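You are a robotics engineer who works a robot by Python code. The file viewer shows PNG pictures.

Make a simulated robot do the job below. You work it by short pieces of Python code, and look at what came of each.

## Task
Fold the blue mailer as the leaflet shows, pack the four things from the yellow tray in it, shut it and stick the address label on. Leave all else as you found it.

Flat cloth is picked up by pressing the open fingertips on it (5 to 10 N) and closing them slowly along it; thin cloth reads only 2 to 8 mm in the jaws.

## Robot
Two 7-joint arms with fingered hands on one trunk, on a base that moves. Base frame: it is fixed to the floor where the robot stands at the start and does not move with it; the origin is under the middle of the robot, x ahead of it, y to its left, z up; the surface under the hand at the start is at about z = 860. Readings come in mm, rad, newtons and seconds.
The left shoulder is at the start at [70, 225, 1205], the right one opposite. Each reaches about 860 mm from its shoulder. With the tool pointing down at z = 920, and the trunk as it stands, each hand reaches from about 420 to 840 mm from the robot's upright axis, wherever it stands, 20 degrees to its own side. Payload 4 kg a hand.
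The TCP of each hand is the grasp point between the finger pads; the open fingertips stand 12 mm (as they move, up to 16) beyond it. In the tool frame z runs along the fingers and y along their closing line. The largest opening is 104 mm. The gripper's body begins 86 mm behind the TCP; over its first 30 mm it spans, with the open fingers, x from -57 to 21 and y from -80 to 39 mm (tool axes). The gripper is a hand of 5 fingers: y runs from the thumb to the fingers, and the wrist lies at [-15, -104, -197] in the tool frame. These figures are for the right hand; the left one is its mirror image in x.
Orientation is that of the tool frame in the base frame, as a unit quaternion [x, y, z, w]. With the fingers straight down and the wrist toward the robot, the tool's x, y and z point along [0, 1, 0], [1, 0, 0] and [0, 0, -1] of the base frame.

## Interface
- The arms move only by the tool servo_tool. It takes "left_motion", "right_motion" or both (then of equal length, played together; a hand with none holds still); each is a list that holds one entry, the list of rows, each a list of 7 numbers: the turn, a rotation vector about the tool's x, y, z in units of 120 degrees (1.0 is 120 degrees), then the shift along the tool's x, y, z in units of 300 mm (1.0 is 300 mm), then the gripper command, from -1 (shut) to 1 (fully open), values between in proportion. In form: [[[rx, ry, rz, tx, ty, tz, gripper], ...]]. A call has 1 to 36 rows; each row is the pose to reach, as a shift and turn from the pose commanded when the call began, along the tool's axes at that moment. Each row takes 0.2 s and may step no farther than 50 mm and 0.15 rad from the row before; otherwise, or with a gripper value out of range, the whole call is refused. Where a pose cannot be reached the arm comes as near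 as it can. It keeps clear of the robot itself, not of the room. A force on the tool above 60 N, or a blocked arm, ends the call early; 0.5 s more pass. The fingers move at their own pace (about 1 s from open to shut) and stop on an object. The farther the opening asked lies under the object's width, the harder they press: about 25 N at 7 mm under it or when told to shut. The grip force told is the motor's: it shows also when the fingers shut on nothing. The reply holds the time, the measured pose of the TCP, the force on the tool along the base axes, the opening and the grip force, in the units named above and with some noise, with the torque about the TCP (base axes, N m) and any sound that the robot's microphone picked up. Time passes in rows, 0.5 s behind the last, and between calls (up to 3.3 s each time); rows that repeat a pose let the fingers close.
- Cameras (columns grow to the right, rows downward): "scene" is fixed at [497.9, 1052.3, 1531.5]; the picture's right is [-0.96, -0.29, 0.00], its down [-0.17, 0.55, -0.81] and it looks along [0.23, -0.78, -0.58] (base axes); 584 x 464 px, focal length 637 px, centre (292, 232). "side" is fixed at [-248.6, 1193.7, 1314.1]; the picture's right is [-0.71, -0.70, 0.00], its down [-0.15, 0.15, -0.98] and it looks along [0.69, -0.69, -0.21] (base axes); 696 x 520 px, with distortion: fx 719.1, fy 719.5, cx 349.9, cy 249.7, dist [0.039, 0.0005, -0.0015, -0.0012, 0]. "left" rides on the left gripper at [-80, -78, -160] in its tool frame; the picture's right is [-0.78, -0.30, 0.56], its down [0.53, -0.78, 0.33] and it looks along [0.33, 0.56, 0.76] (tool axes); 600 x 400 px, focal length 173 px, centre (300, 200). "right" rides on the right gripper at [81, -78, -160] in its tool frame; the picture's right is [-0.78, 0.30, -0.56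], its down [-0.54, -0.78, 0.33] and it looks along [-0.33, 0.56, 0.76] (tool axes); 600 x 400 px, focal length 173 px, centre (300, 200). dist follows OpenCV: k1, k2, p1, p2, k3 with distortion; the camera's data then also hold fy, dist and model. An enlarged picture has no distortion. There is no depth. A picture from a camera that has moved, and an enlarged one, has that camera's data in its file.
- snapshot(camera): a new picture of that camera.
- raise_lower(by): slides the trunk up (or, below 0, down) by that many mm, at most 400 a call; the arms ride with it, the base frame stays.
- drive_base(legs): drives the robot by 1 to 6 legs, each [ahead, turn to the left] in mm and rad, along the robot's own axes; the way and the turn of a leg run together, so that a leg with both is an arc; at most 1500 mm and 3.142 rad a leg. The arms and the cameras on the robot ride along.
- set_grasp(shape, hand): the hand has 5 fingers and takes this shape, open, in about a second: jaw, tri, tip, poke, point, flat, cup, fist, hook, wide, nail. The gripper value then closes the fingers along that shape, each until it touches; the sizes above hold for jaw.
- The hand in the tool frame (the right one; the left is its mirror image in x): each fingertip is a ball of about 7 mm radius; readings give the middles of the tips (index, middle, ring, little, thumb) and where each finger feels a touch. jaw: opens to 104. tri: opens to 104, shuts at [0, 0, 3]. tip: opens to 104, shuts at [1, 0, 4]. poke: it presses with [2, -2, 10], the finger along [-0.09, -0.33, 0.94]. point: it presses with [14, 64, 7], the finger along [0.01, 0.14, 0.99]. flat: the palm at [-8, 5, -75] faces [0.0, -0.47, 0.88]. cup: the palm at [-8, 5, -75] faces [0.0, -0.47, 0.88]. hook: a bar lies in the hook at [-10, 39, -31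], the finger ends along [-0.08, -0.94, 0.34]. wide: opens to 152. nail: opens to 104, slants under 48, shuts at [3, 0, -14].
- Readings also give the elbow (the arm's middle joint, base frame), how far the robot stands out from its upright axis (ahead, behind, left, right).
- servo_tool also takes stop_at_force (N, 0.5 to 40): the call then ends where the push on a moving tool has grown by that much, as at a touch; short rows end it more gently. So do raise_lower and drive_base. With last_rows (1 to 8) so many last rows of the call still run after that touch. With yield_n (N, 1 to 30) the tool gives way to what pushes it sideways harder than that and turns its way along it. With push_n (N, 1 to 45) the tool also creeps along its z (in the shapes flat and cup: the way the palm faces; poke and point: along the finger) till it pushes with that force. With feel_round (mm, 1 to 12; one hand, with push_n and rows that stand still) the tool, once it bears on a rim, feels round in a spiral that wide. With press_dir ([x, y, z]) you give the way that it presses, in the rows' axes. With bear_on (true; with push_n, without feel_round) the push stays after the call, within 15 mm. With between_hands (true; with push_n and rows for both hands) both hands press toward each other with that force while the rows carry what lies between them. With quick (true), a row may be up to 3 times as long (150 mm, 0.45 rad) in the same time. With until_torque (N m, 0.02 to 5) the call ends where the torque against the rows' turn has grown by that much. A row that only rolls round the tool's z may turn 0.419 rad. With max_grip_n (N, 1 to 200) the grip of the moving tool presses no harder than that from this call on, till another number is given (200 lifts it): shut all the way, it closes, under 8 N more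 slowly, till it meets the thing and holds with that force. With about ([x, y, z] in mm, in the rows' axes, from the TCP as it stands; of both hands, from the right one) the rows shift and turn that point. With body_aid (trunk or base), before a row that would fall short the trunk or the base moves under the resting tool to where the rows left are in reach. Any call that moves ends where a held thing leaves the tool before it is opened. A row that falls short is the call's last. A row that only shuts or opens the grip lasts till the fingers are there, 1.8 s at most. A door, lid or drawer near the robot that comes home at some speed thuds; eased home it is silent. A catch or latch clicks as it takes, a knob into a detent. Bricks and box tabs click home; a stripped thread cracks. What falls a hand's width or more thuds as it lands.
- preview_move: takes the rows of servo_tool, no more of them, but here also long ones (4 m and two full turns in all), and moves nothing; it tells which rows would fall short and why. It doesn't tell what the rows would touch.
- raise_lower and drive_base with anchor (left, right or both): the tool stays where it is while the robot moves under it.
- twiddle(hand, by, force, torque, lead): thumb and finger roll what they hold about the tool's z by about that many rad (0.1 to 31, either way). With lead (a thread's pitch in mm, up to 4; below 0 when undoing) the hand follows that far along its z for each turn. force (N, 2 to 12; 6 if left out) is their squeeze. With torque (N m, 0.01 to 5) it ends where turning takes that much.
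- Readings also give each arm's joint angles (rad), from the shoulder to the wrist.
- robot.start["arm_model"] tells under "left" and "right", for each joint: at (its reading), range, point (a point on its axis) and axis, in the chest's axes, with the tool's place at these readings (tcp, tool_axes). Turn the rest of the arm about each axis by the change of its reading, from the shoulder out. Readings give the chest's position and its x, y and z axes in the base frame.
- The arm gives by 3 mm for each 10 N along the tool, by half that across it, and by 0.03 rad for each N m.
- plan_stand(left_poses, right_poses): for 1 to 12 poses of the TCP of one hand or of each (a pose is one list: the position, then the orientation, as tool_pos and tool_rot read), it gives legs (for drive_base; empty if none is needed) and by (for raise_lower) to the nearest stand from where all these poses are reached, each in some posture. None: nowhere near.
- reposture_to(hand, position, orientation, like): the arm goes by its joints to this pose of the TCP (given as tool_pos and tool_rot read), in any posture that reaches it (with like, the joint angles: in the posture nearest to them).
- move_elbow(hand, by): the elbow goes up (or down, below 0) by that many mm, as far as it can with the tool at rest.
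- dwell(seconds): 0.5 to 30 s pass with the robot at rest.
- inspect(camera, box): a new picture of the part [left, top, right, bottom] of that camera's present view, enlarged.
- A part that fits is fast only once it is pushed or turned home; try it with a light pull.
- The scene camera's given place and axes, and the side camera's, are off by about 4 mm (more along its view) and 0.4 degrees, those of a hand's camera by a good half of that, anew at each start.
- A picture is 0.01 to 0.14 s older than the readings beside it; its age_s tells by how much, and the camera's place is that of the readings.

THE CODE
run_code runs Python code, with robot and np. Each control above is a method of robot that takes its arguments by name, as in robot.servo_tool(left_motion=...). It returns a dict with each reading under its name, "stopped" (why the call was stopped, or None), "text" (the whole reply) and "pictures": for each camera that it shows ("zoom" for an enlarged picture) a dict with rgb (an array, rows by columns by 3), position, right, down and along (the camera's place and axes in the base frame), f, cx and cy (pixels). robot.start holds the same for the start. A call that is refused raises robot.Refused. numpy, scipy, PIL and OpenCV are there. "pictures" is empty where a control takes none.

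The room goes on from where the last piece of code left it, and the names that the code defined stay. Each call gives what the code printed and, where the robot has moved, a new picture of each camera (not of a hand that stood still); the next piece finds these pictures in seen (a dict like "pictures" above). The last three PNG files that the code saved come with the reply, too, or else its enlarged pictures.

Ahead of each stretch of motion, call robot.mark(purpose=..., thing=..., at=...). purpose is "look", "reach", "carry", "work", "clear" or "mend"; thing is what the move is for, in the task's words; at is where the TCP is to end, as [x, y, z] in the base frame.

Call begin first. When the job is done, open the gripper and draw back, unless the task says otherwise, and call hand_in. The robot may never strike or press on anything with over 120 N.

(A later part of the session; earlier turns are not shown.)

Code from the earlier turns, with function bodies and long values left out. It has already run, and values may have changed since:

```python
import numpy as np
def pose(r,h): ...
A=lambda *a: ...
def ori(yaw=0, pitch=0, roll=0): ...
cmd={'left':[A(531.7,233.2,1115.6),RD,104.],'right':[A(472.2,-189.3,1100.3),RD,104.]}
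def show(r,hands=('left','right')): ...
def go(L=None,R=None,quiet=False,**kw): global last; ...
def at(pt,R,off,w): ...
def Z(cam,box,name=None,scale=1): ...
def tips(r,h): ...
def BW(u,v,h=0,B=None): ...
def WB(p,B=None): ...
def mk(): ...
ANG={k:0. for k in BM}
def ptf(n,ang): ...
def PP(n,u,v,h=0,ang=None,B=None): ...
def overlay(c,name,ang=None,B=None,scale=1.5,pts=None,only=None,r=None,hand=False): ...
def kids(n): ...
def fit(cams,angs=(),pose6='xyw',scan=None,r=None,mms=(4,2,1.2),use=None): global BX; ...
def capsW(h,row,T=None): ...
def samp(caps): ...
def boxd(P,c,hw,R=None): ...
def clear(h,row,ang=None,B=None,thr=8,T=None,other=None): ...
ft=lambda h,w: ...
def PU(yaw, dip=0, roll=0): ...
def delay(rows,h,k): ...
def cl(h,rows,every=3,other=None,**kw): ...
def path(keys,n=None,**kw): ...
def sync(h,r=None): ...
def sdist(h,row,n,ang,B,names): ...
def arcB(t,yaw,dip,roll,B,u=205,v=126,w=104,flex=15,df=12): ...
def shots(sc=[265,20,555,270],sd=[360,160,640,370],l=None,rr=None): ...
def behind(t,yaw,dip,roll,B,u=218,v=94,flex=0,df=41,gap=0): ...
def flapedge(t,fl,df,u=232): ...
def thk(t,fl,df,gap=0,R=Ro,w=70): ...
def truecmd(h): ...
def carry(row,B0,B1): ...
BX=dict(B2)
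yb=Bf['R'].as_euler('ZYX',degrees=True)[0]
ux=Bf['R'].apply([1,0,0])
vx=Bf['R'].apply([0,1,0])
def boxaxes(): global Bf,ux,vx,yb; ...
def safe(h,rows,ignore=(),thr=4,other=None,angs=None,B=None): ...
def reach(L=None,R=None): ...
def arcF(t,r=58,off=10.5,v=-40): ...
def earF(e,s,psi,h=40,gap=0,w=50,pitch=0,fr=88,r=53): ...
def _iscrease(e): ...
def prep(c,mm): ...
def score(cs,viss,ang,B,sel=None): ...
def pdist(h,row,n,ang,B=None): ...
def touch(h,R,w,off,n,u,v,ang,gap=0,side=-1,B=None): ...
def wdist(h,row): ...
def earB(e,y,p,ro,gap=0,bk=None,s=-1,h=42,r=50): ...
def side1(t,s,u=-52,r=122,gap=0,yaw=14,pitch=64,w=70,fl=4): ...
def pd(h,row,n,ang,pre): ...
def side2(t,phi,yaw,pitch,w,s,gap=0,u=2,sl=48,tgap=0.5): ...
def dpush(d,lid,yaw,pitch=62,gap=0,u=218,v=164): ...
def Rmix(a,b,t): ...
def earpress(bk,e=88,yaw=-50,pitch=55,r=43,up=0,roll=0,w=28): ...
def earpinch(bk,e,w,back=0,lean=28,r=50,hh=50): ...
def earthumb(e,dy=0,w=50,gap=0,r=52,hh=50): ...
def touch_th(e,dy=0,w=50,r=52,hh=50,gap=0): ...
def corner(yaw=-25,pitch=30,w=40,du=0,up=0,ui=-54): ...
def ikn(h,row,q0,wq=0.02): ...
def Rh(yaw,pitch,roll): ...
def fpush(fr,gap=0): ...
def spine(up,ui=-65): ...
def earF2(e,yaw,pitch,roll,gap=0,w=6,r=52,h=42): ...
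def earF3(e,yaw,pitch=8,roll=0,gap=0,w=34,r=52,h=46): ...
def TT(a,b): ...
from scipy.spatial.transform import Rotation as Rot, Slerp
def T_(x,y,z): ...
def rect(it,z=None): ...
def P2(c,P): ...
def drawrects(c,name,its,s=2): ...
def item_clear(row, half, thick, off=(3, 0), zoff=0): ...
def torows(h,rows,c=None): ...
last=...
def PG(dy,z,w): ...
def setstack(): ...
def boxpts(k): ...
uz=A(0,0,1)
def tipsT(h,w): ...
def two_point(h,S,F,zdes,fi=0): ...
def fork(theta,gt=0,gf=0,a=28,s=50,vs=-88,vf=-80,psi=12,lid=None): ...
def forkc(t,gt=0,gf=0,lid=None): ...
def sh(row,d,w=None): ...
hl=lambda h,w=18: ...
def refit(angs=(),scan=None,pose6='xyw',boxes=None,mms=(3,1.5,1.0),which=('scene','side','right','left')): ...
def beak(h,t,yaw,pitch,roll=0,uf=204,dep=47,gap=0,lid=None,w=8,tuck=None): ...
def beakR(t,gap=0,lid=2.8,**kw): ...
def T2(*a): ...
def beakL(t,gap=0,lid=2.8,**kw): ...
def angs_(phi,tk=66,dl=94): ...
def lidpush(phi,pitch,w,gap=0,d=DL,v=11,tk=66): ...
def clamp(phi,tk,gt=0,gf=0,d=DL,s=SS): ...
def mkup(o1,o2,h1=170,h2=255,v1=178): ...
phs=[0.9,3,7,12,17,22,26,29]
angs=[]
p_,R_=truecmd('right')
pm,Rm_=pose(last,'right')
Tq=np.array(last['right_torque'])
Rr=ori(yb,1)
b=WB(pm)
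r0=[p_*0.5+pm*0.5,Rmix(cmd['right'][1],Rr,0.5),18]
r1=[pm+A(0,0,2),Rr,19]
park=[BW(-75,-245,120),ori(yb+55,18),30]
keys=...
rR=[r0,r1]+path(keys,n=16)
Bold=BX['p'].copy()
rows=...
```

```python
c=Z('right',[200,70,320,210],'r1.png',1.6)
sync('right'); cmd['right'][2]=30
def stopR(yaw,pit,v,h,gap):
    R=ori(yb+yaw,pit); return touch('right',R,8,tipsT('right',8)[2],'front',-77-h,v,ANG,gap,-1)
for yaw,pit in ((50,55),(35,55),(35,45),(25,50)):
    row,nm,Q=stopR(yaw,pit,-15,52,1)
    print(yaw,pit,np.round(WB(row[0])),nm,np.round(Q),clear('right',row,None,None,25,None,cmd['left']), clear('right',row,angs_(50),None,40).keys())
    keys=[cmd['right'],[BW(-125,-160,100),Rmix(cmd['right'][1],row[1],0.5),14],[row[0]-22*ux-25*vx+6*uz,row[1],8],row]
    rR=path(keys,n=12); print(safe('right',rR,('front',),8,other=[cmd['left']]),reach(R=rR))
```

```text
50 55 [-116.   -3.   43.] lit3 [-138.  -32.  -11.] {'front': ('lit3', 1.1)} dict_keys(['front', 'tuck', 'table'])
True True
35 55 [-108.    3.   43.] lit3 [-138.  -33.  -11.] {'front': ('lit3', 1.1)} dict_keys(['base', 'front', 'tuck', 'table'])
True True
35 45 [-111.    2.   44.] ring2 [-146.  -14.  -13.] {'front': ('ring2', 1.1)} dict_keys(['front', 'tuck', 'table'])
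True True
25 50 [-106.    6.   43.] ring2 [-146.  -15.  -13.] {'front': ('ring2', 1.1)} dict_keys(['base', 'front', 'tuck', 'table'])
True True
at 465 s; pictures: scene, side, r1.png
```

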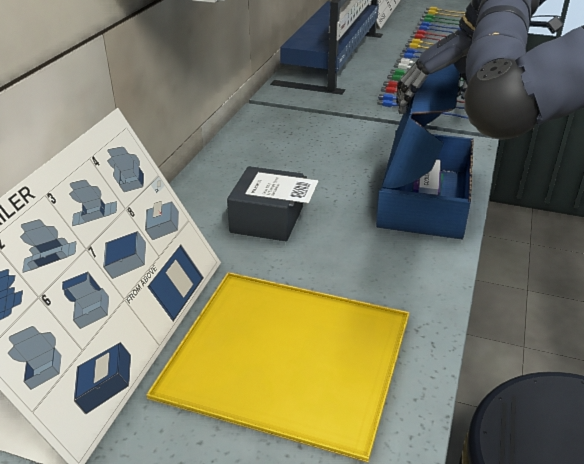

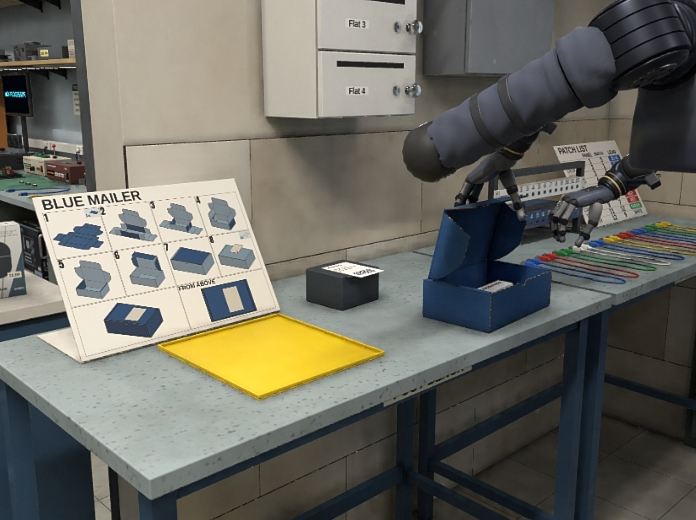

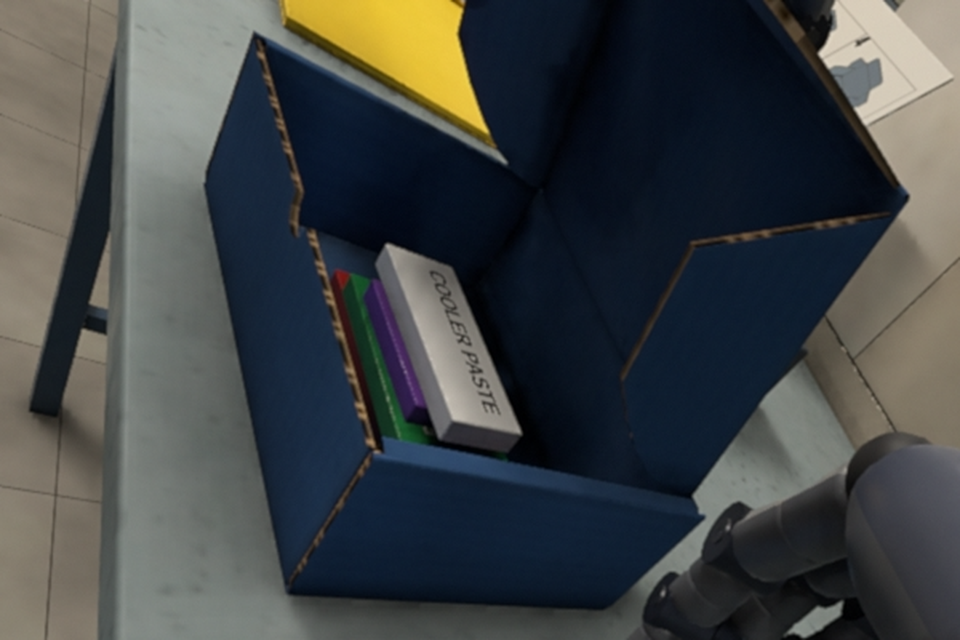

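```python
row,nm,Q=stopR(35,45,-13,46,2.0)
keys=[cmd['right'],[BW(-130,-165,100),Rmix(cmd['right'][1],row[1],0.5),14],[row[0]-24*ux-30*vx+8*uz,row[1],8],row]
rR=path(keys,n=12)
ok=safe('right',rR,('front',),8,other=[cmd['left']]); print(ok)
robot.mark(purpose='mend',thing='blue mailer (stop it sliding)',at=list(np.round(row[0])))
if ok and reach(R=rR):
    r=go(R=rR)
    cams=refit(('lid','tuck'),which=('scene','side','left'))
    print('gap',pdist('right',[*pose(last,'right'),8],'front',ANG))
    T=tips(last,'left'); 
    Rl_,tl_=ptf('lid',ANG); print([np.round((WB(t)-tl_)@Rl_,1) for t in T[:3]])
```

```text
True
t 468.2 stopped: None
  left p [ 556.7  -32.1 1057.5] dp [ 3.13 -0.64 -1.61] dR [-0.1  0.3  0.3] F [0.8, -0.5, 0.1] T [0.01, -0.02, 0.02] w 111.2 gf 0.0 q [ 1.06  0.25 -1.38  1.93  0.61 -1.78  1.5 ]
  right p [450.5 -30.6 901.4] dp [1.57 2.32 0.73] dR [ 0.3 -0.3 -0.1] F [-0.6, -0.5, 0.4] T [-0.03, 0.02, -0.05] w 7.1 gf 0.0 q [ 0.3   0.76 -1.62  1.85  1.61  0.84 -1.05]
   | left_touch: [[-6.2, 57.0, 3.0], -, -, -, -]
   | right joints allow a turn about the tool's z of: [2.967, -5.061]
box [561.77 -32.7  862.5 ] [3.11 0.   0.  ] {'front': np.float64(92.7), 'back': np.float64(89.5), 'lid': np.float64(15.4), 'tuck': np.float64(67.6), 'feL': np.float64(89.4), 'beL': np.float64(92.8), 'dustL': np.float64(97.9), 'outL': 90, 'spL': 88, 'inL': 92, 'feR': 91, 'beR': 91, 'dustR': np.float64(90.4), 'outR': 90, 'spR': 86, 'inR': 94}
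gap (np.float64(0.9014373507557174), 'ring2', array([-140.66,   -8.1 ,  -12.4 ]))
[array([264.7,  -6.5,  -7.1]), array([261.8,   9.9,  -8.8]), array([265.3,  26.9, -10.5])]
at 468 s; pictures: scene, right, side, 831_zoom.png, 832_zoom.png, 833_zoom.png
```

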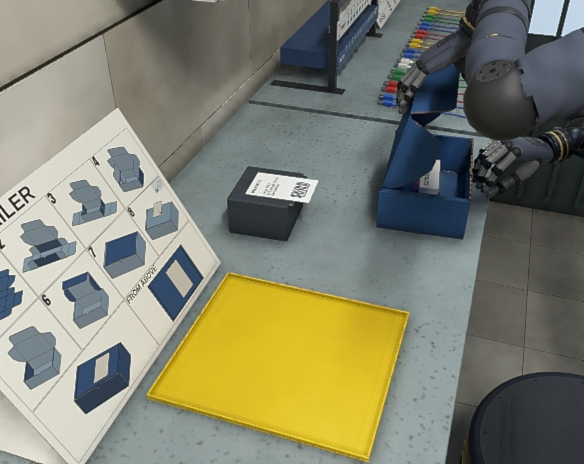

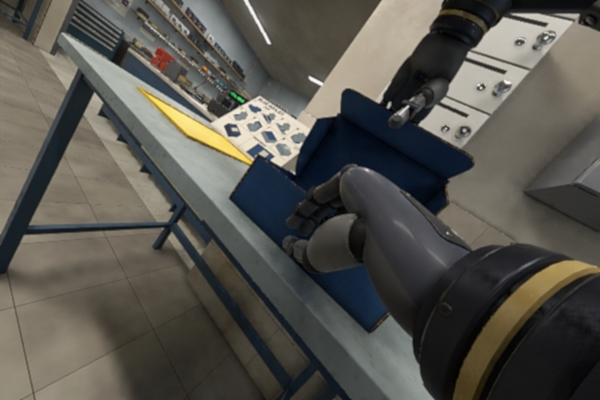

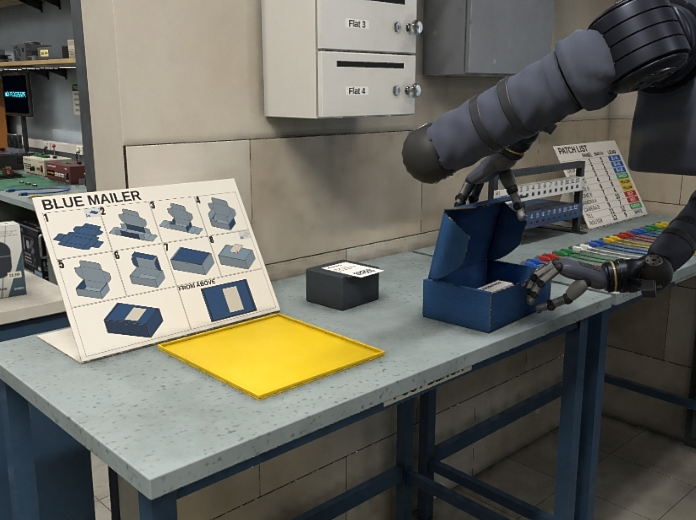

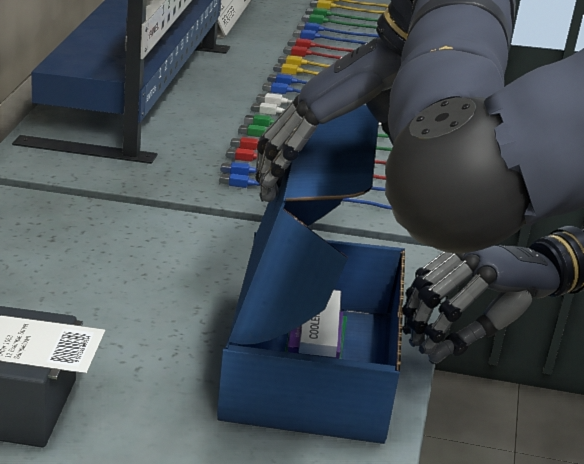

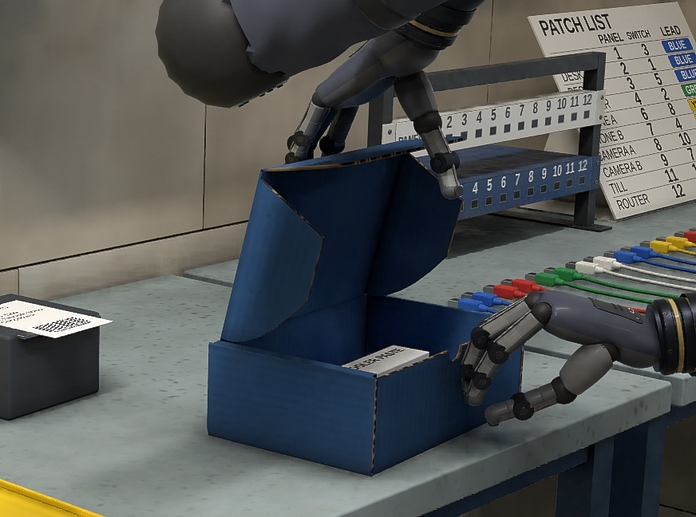

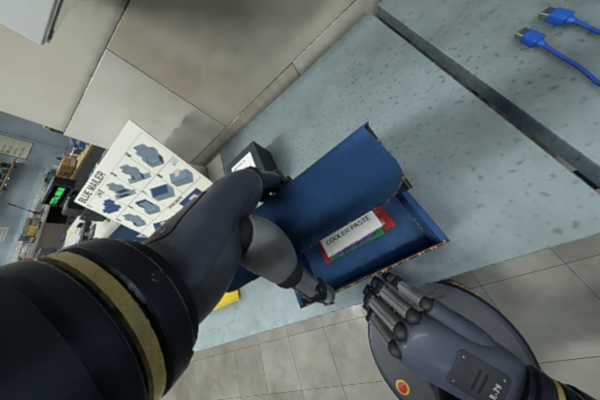

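```python
sync('left'); cmd['left'][2]=112
Rn=cmd['left'][1]; T1=tipsT('left',112)[1]
rows=[];angs=[]
plan=[(18,112,-8),(23,112,-8),(28,112,-8),(33,110,-8),(38,104,-8),(42,93,-8),(46,80,-7),(49,70,-6),(51,65,-4)]
for i,(ph,w,pit) in enumerate(plan):
    row,an,nm,Q=lidpush(ph,pit,w,gap=-2.5,d=108,v=10,tk=67)
    if i==0: row=list(at(row[0]+row[1].apply(T1),Rmix(Rn,row[1],0.5),T1,w))
    rows.append(row); angs.append(an)
    print(ph,np.round(WB(row[0])),nm,clear('left',row,an,None,20,None,cmd['right']),clear('right',cmd['right'],an,None,30))
robot.mark(purpose='work',thing='mailer lid',at=list(np.round(rows[-1][0])))
if reach(L=rows):
    r=go(L=rows); ANG['lid']=50
    cams=refit(('lid','tuck','dustL','dustR'))
    overlay(cams[0],'ov0.png',scale=1.5,hand=True); overlay(cams[2],'ov1.png',scale=1.5)
    c=Z('side',[410,210,570,345],'s1.png',1.4)
```

```text
18 [ -9.  -0. 195.] idx3 {'lid': ('idx3', -2.7), 'tuck': ('idx1', 10.1)} {'front': ('ring2', 2.4), 'table': ('th3', 22.8)}
23 [-18.  -1. 193.] idx3 {'lid': ('idx3', -2.5), 'tuck': ('th2', 11.8)} {'front': ('ring2', 2.4), 'table': ('th3', 22.8)}
28 [-27.  -1. 189.] idx3 {'lid': ('idx3', -2.5), 'tuck': ('th2', 12.8)} {'front': ('ring2', 2.4), 'table': ('th3', 22.8)}
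33 [-35.  -1. 185.] idx3 {'lid': ('idx3', -2.5), 'tuck': ('th2', 14.0)} {'front': ('ring2', 2.4), 'table': ('th3', 22.8)}
38 [-40.  -1. 180.] mid3 {'lid': ('mid3', -2.5), 'tuck': ('th3', 10.9)} {'front': ('ring2', 2.4), 'table': ('th3', 22.8)}
42 [-40.  -1. 174.] mid3 {'lid': ('mid3', -2.5), 'tuck': ('th3', 4.7)} {'front': ('ring2', 2.4), 'table': ('th3', 22.8)}
46 [-40.  -1. 168.] mid3 {'lid': ('mid3', -2.5), 'tuck': ('th3', 2.9)} {'front': ('ring2', 2.4), 'table': ('th3', 22.8)}
49 [-39.  -1. 163.] mid3 {'lid': ('mid3', -2.4), 'tuck': ('th3', 0.4)} {'front': ('ring2', 2.4), 'table': ('th3', 22.8)}
51 [-40.  -1. 159.] mid3 {'lid': ('mid3', -2.5), 'tuck': ('th3', -2.3)} {'front': ('ring2', 2.4), 'tuck': ('ring1', 25.3), 'table': ('th3', 22.8)}
t 470.5 stopped: None
  left p [ 521.1  -37.9 1025.4] dp [-0.96 -2.04  4.4 ] dR [-0.1 -0.8 -0.1] F [0.0, 0.0, 6.1] T [0.01, -0.43, 0.01] w 99.1 gf 5.2 q [ 0.99  0.23 -1.51  2.01  0.42 -1.81  1.65]
  right p [449.1 -30.  902.7] dp [0.17 2.92 2.03] dR [ 0.3 -0.3 -0.1] F [-0.7, -0.5, -0.8] T [-0.02, -0.03, -0.04] w 7.3 gf 0.1 q [ 0.3   0.76 -1.62  1.84  1.61  0.84 -1.04]
   | left_touch: [[-5.7, 53.7, 5.5], [11.1, 54.0, 7.1], -, -, [-1.7, -45.8, -2.7]]
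   | right_touch: [-, -, [-32.7, 30.0, -6.0], -, -]
   | left joints allow a turn about the tool's z of: [4.538, -1.222]
box [559.27 -31.65 862.5 ] [2.8 0.  0. ] {'front': np.float64(92.7), 'back': np.float64(89.5), 'lid': np.float64(54.0), 'tuck': np.float64(69.1), 'feL': np.float64(89.4), 'beL': np.float64(92.8), 'dustL': np.float64(106.9), 'outL': 90, 'spL': 88, 'inL': 92, 'feR': 91, 'beR': 91, 'dustR': np.float64(86.0), 'outR': 90, 'spR': 86, 'inR': 94}
at 470 s; pictures: scene, left, side, ov0.png, ov1.png, s1.png
```

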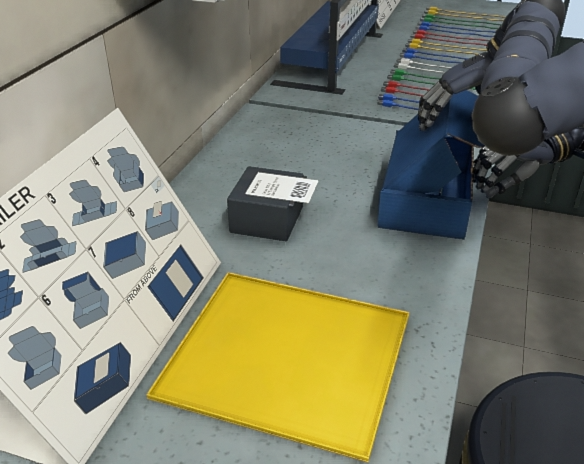

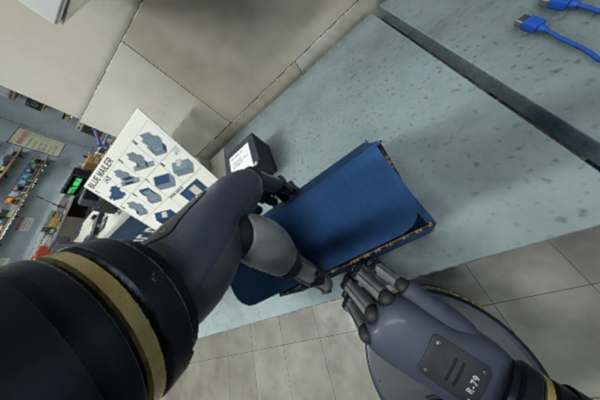

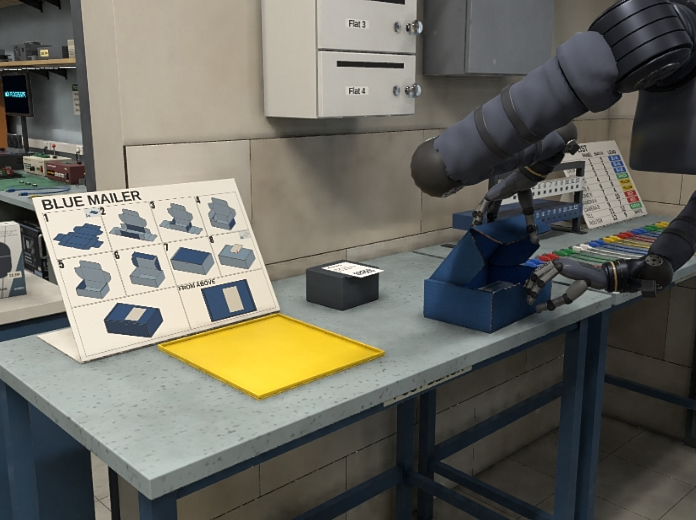

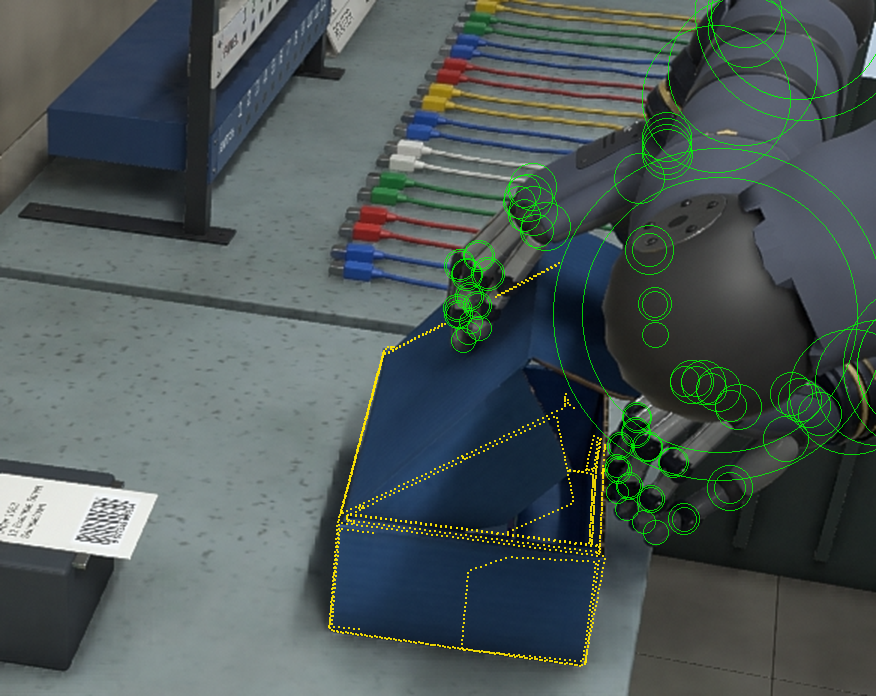

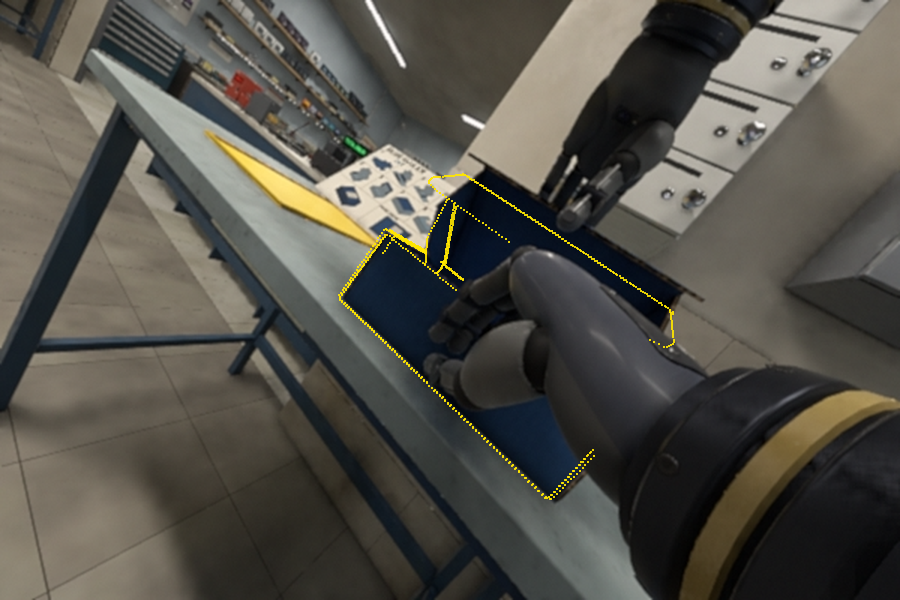

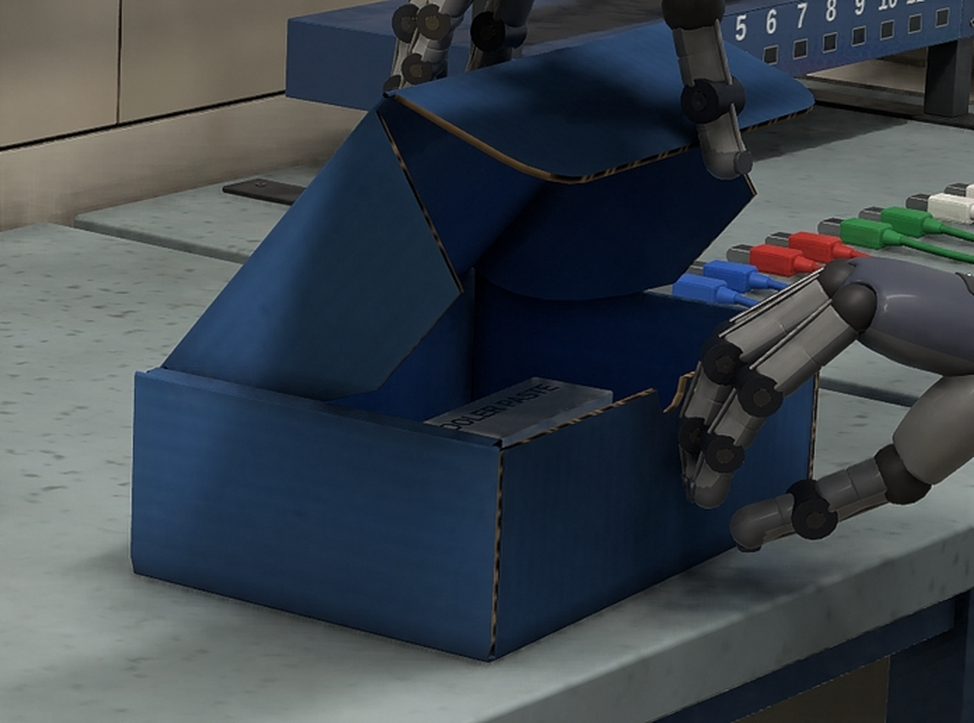

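```python
ANG.update(lid=42,tuck=68,dustL=96,dustR=89)
cams=refit(('lid','tuck'),scan={'lid':(30,52)})
c=Z('left',[340,125,460,245],'l1.png',2)
c=Z('side',[470,225,545,285],'s1.png',1.5)
overlay(cams[0],'ov0.png',scale=1.5)
print(last['left_fingertips'])
```

```text
box [560.02 -33.04 862.5 ] [3.36 0.   0.  ] {'front': np.float64(92.7), 'back': np.float64(89.5), 'lid': np.float64(40.3), 'tuck': np.float64(69.9), 'feL': np.float64(89.4), 'beL': np.float64(92.8), 'dustL': 96, 'outL': 90, 'spL': 88, 'inL': 92, 'feR': 91, 'beR': 91, 'dustR': 89, 'outR': 90, 'spR': 86, 'inR': 94}
[[-6.1, 58.0, 3.1], [11.8, 58.0, 2.3], [27.8, 60.2, -0.3], [42.9, 50.5, -15.9], [-1.2, -53.4, 2.9]]
at 470 s; pictures: l1.png, s1.png, ov0.png
```

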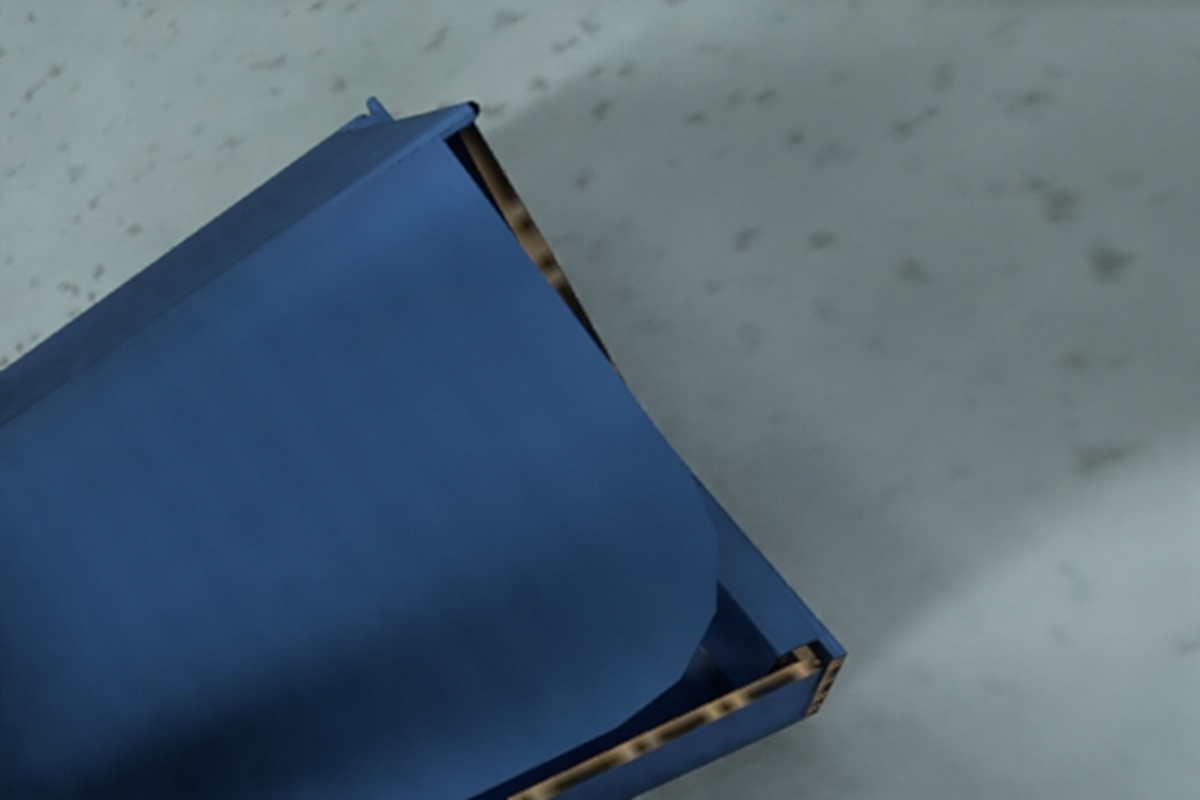

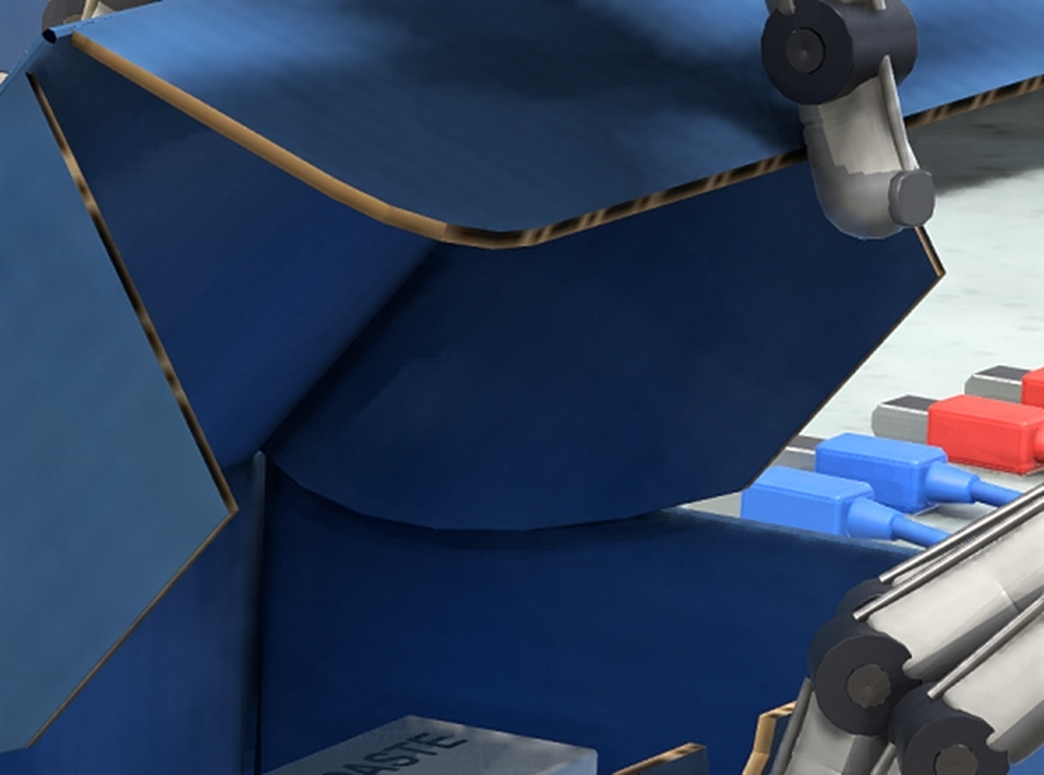

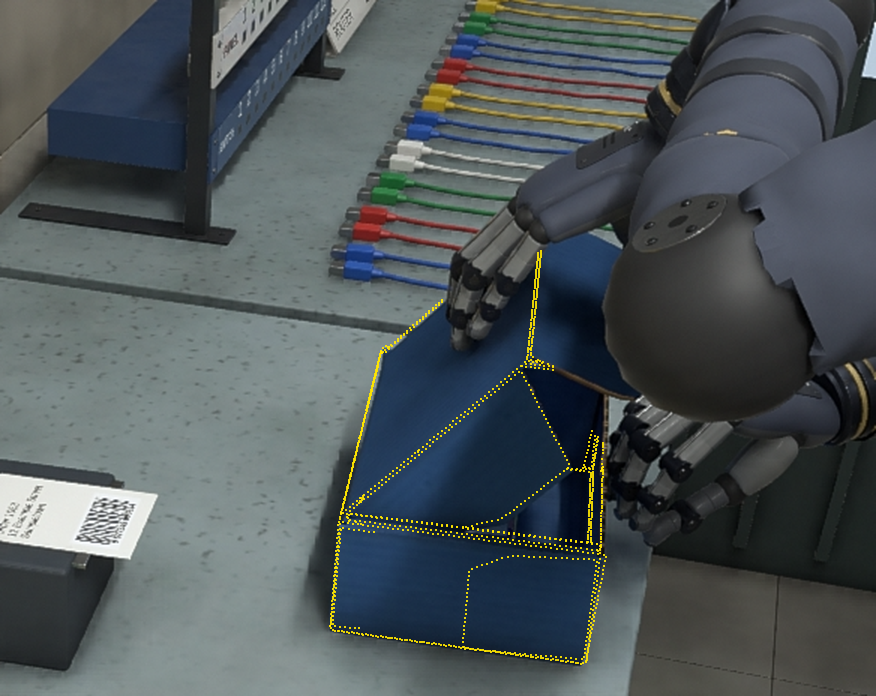

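```python
r=robot.dwell(seconds=0.6); last=r; show(r); print(r['left_fingertips'])
for h in ('left','right'):
    F=np.array(r[h+'_mean force']); Tq=np.array(r[h+'_torque']); p=np.array(r[h+'_tool_pos'])
    Hh=PP('lid',154,0,0); print(h,'moment about lid hinge',(Tq+np.cross((p-Hh)/1000,F))@vx)
T=tips(last,'left'); Rl_,tl_=ptf('lid',ANG); print([np.round((WB(t)-tl_)@Rl_,1) for t in T[:3]])
Rl_,tl_=ptf('tuck',ANG); print(np.round((WB(T[4])-tl_)@Rl_,1))
```

```text
t 471.1 stopped: None
  left p [ 521.2  -38.  1025.1] dp [-0.86 -2.14  4.1 ] dR [ 0.1 -1.  -0.1] F [0.2, 0.0, 7.1] T [0.05, -0.42, 0.03] w 99.0 gf 5.6 q [ 0.99  0.23 -1.52  2.    0.42 -1.81  1.65]
  right p [448.8 -29.6 902.9] dp [-0.13  3.32  2.23] dR [ 0.4 -0.3 -0. ] F [-1.8, 0.5, 0.4] T [-0.01, -0.03, -0.02] w 7.3 gf 0.1 q [ 0.3   0.76 -1.62  1.84  1.61  0.84 -1.04]
   | left_mean force: [-0.24, 0.32, 5.99]
   | left_touch: [[-5.7, 52.9, 6.1], [10.5, 54.2, 7.3], -, -, [-0.8, -45.4, -3.3]]
   | right_mean force: [-1.48, 0.44, 0.33]
   | right_touch: [-, -, [-34.0, 28.8, -5.7], -, -]
[[-6.1, 58.0, 3.1], [11.8, 58.0, 2.3], [27.5, 61.7, -1.1], [42.9, 50.5, -15.9], [-1.2, -53.4, 2.9]]
left moment about lid hinge 0.25784482083705956
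right moment about lid hinge 0.08595995307344668
[array([252.8,  -9.1,  -5.6]), array([253.3,   8.8,  -6.2]), array([253.2,  24.4, -11.3])]
[383.1  -3.5   2.1]
at 471 s; pictures: scene, side
```

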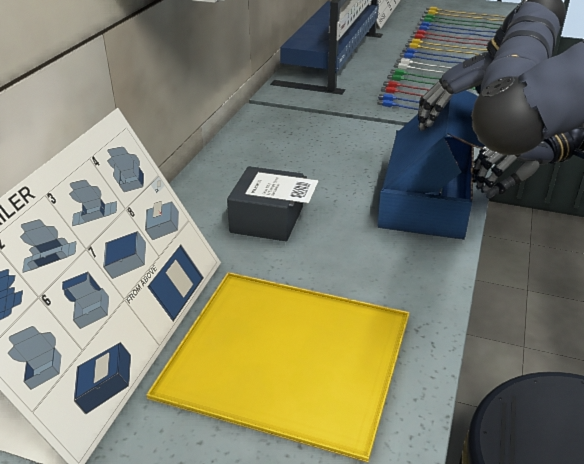

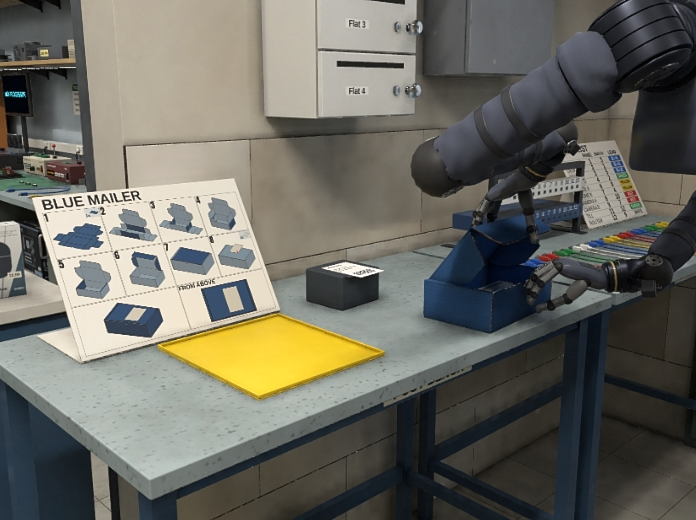

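```python
sync('left'); cmd['left'][0]=cmd['left'][0]-A(0,0,2.5); cmd['left'][2]=99
F_=np.array(last['left_mean force']); Tq=np.array(last['left_torque'])
p_,R_=truecmd('left'); print(p_-np.array(last['left_tool_pos']))
cmd['left']=[p_,Rot.from_rotvec(-0.03*Tq)*pose(last,'left')[1],99]
FO=-6.0
def fing(phi,pitch,w,d=99,v=9.5,fo=FO):
    an=angs_(phi,69,96); F=PP('lid',154+d,v,fo,an); R=ori(yb,pitch); T=tipsT('left',w)
    if w>104: T=T.copy(); T[:,2]-=(w-104)*0.25
    return list(at(F,R,T[1],w)),an
plan=[(40.6,104,-5.5,99.5),(41.5,110,-8,99.5),(44,110,-9,99.5),(47,110,-9,99.5),(50,108,-9,99.5),(52,100,-9,99.5),(52.5,90,-8.5,99.5),(52.5,82,-8,99.5),(52.5,76,-7,99.5)]
rows=[]
for ph,w,pit,d in plan:
    row,an=fing(ph,pit,w,d); rows.append(row)
    Rl_,tl_=ptf('tuck',an); S=WB(row[0]+row[1].apply(tipsT('left',w)[4]))
    print(ph,np.round(WB(row[0]),1),np.round((S-tl_)@Rl_,1),clear('left',row,an,None,20,None,cmd['right']),clear('right',cmd['right'],an,None,30).get('tuck'))
print(np.round(WB(cmd['left'][0]),1))
```

```text
[-1.52  3.33 -1.12]
40.6 [-40.2  -1.5 166.6] [387.   -1.5  -7.3] {'lid': ('mid3', -4.3), 'tuck': ('th3', 6.0)} None
41.5 [-44.2  -1.5 167.1] [389.7  -1.5 -15.2] {'lid': ('mid3', -5.3), 'tuck': ('th3', 13.0)} None
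44 [-47.4  -1.5 165.4] [385.9  -1.5 -21.8] {'lid': ('mid3', -5.4), 'tuck': ('th3', 15.2)} None
47 [-51.3  -1.5 162. ] [382.3  -1.5 -27.2] {'lid': ('mid3', -5.4), 'tuck': ('th3', 18.3)} None
50 [-53.9  -1.5 158.7] [376.6  -1.5 -31.7] {'lid': ('mid3', -5.2), 'hand': ('th3', 'palm', 35.4)} ('ring1', 26.4)
52 [-52.2  -1.5 156.5] [367.1  -1.5 -30.6] {'lid': ('mid3', -4.2), 'tuck': ('th3', 19.9), 'hand': ('th3', 'mid1', 35.5)} ('ring1', 20.3)
52.5 [-47.9  -1.5 154.6] [359.5  -1.5 -24.2] {'lid': ('mid3', -4.2), 'tuck': ('th3', 13.5)} ('ring1', 18.9)
52.5 [-44.1  -1.5 153.6] [353.9  -1.5 -18.4] {'lid': ('mid3', -4.2), 'tuck': ('th3', 7.7)} ('ring1', 18.9)
52.5 [-41.3  -1.5 152.4] [350.3  -1.5 -13.4] {'lid': ('mid3', -4.3), 'tuck': ('th3', 2.5)} ('ring1', 18.9)
[-40.4   0.7 161.5]
at 471 s; pictures: scene, side
```

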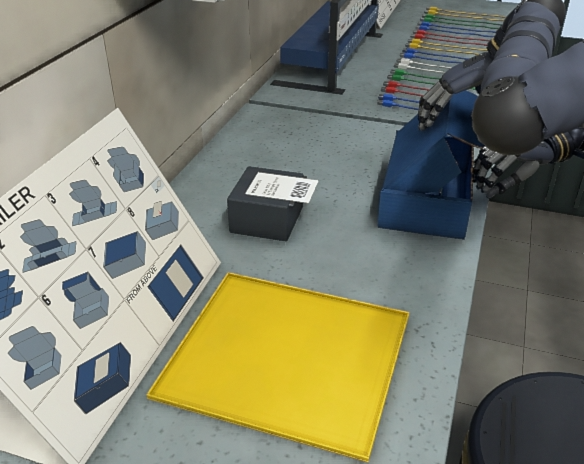

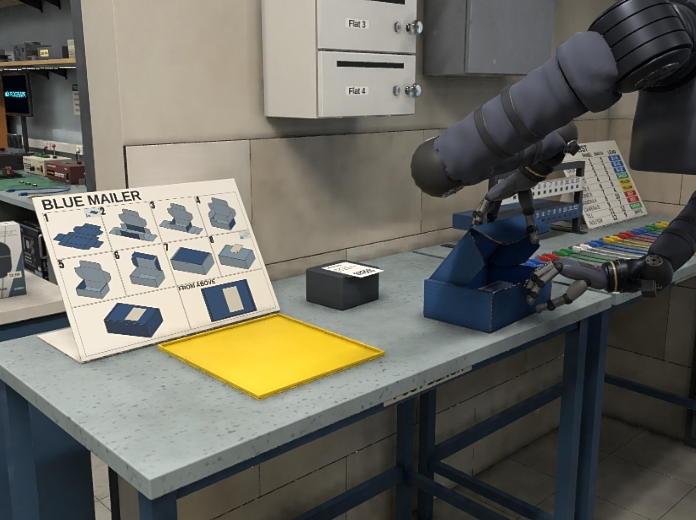

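```python
robot.mark(purpose='work',thing='mailer lid',at=list(np.round(rows[7][0])))
if reach(L=rows[:8]):
    r=go(L=rows[:8]); ANG['lid']=50
    print(last['left_fingertips'])
    cams=refit(('lid','tuck'),scan={'lid':(38,58)})
    overlay(cams[0],'ov0.png',scale=1.5); overlay(cams[2],'ov1.png',scale=1.5)
    c=Z('side',[410,210,570,345]); overlay(c,'s1.png',scale=1.4)
    T=tips(last,'left'); Rl_,tl_=ptf('lid',ANG); print([np.round((WB(t)-tl_)@Rl_,1) for t in T[:3]])
    Rl_,tl_=ptf('tuck',ANG); print(np.round((WB(T[4])-tl_)@Rl_,1))
```

```text
t 473.2 stopped: None
  left p [ 515.5  -38.2 1016.8] dp [-0.62 -1.08  0.7 ] dR [0.2 0.  0.2] F [0.4, -0.8, 2.5] T [0.0, -0.1, 0.0] w 97.9 gf 5.3 q [ 0.97  0.22 -1.48  1.97  0.49 -1.8   1.62]
  right p [449.4 -29.9 902.7] dp [0.47 3.02 2.03] dR [ 0.3 -0.3 -0.2] F [-2.2, 1.4, 0.4] T [0.0, -0.01, -0.02] w 7.3 gf 0.1 q [ 0.3   0.76 -1.62  1.84  1.61  0.84 -1.04]
   | left_touch: [[-6.5, 52.8, 8.7], [11.2, 54.2, 9.3], -, -, [0.1, -46.4, 9.6]]
   | right_touch: [-, -, [-33.1, 29.1, -6.3], -, -]
   | left joints allow a turn about the tool's z of: [4.363, -1.396]
[[-6.0, 57.3, 2.7], [10.2, 56.7, 3.9], [27.0, 57.6, 1.5], [42.1, 53.1, -16.6], [-0.1, -49.6, 3.6]]
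box [559.07 -33.34 862.5 ] [2.79 0.   0.  ] {'front': np.float64(92.7), 'back': np.float64(89.5), 'lid': np.float64(49.4), 'tuck': np.float64(67.3), 'feL': np.float64(89.4), 'beL': np.float64(92.8), 'dustL': 96, 'outL': 90, 'spL': 88, 'inL': 92, 'feR': 91, 'beR': 91, 'dustR': 89, 'outR': 90, 'spR': 86, 'inR': 94}
[array([246.7,  -7.9,  -7.4]), array([246.8,   8.2,  -6. ]), array([247.5,  25.1,  -8.4])]
[363.4  -3.5 -10.3]
at 473 s; pictures: scene, left, side, ov0.png, ov1.png, s1.png
```

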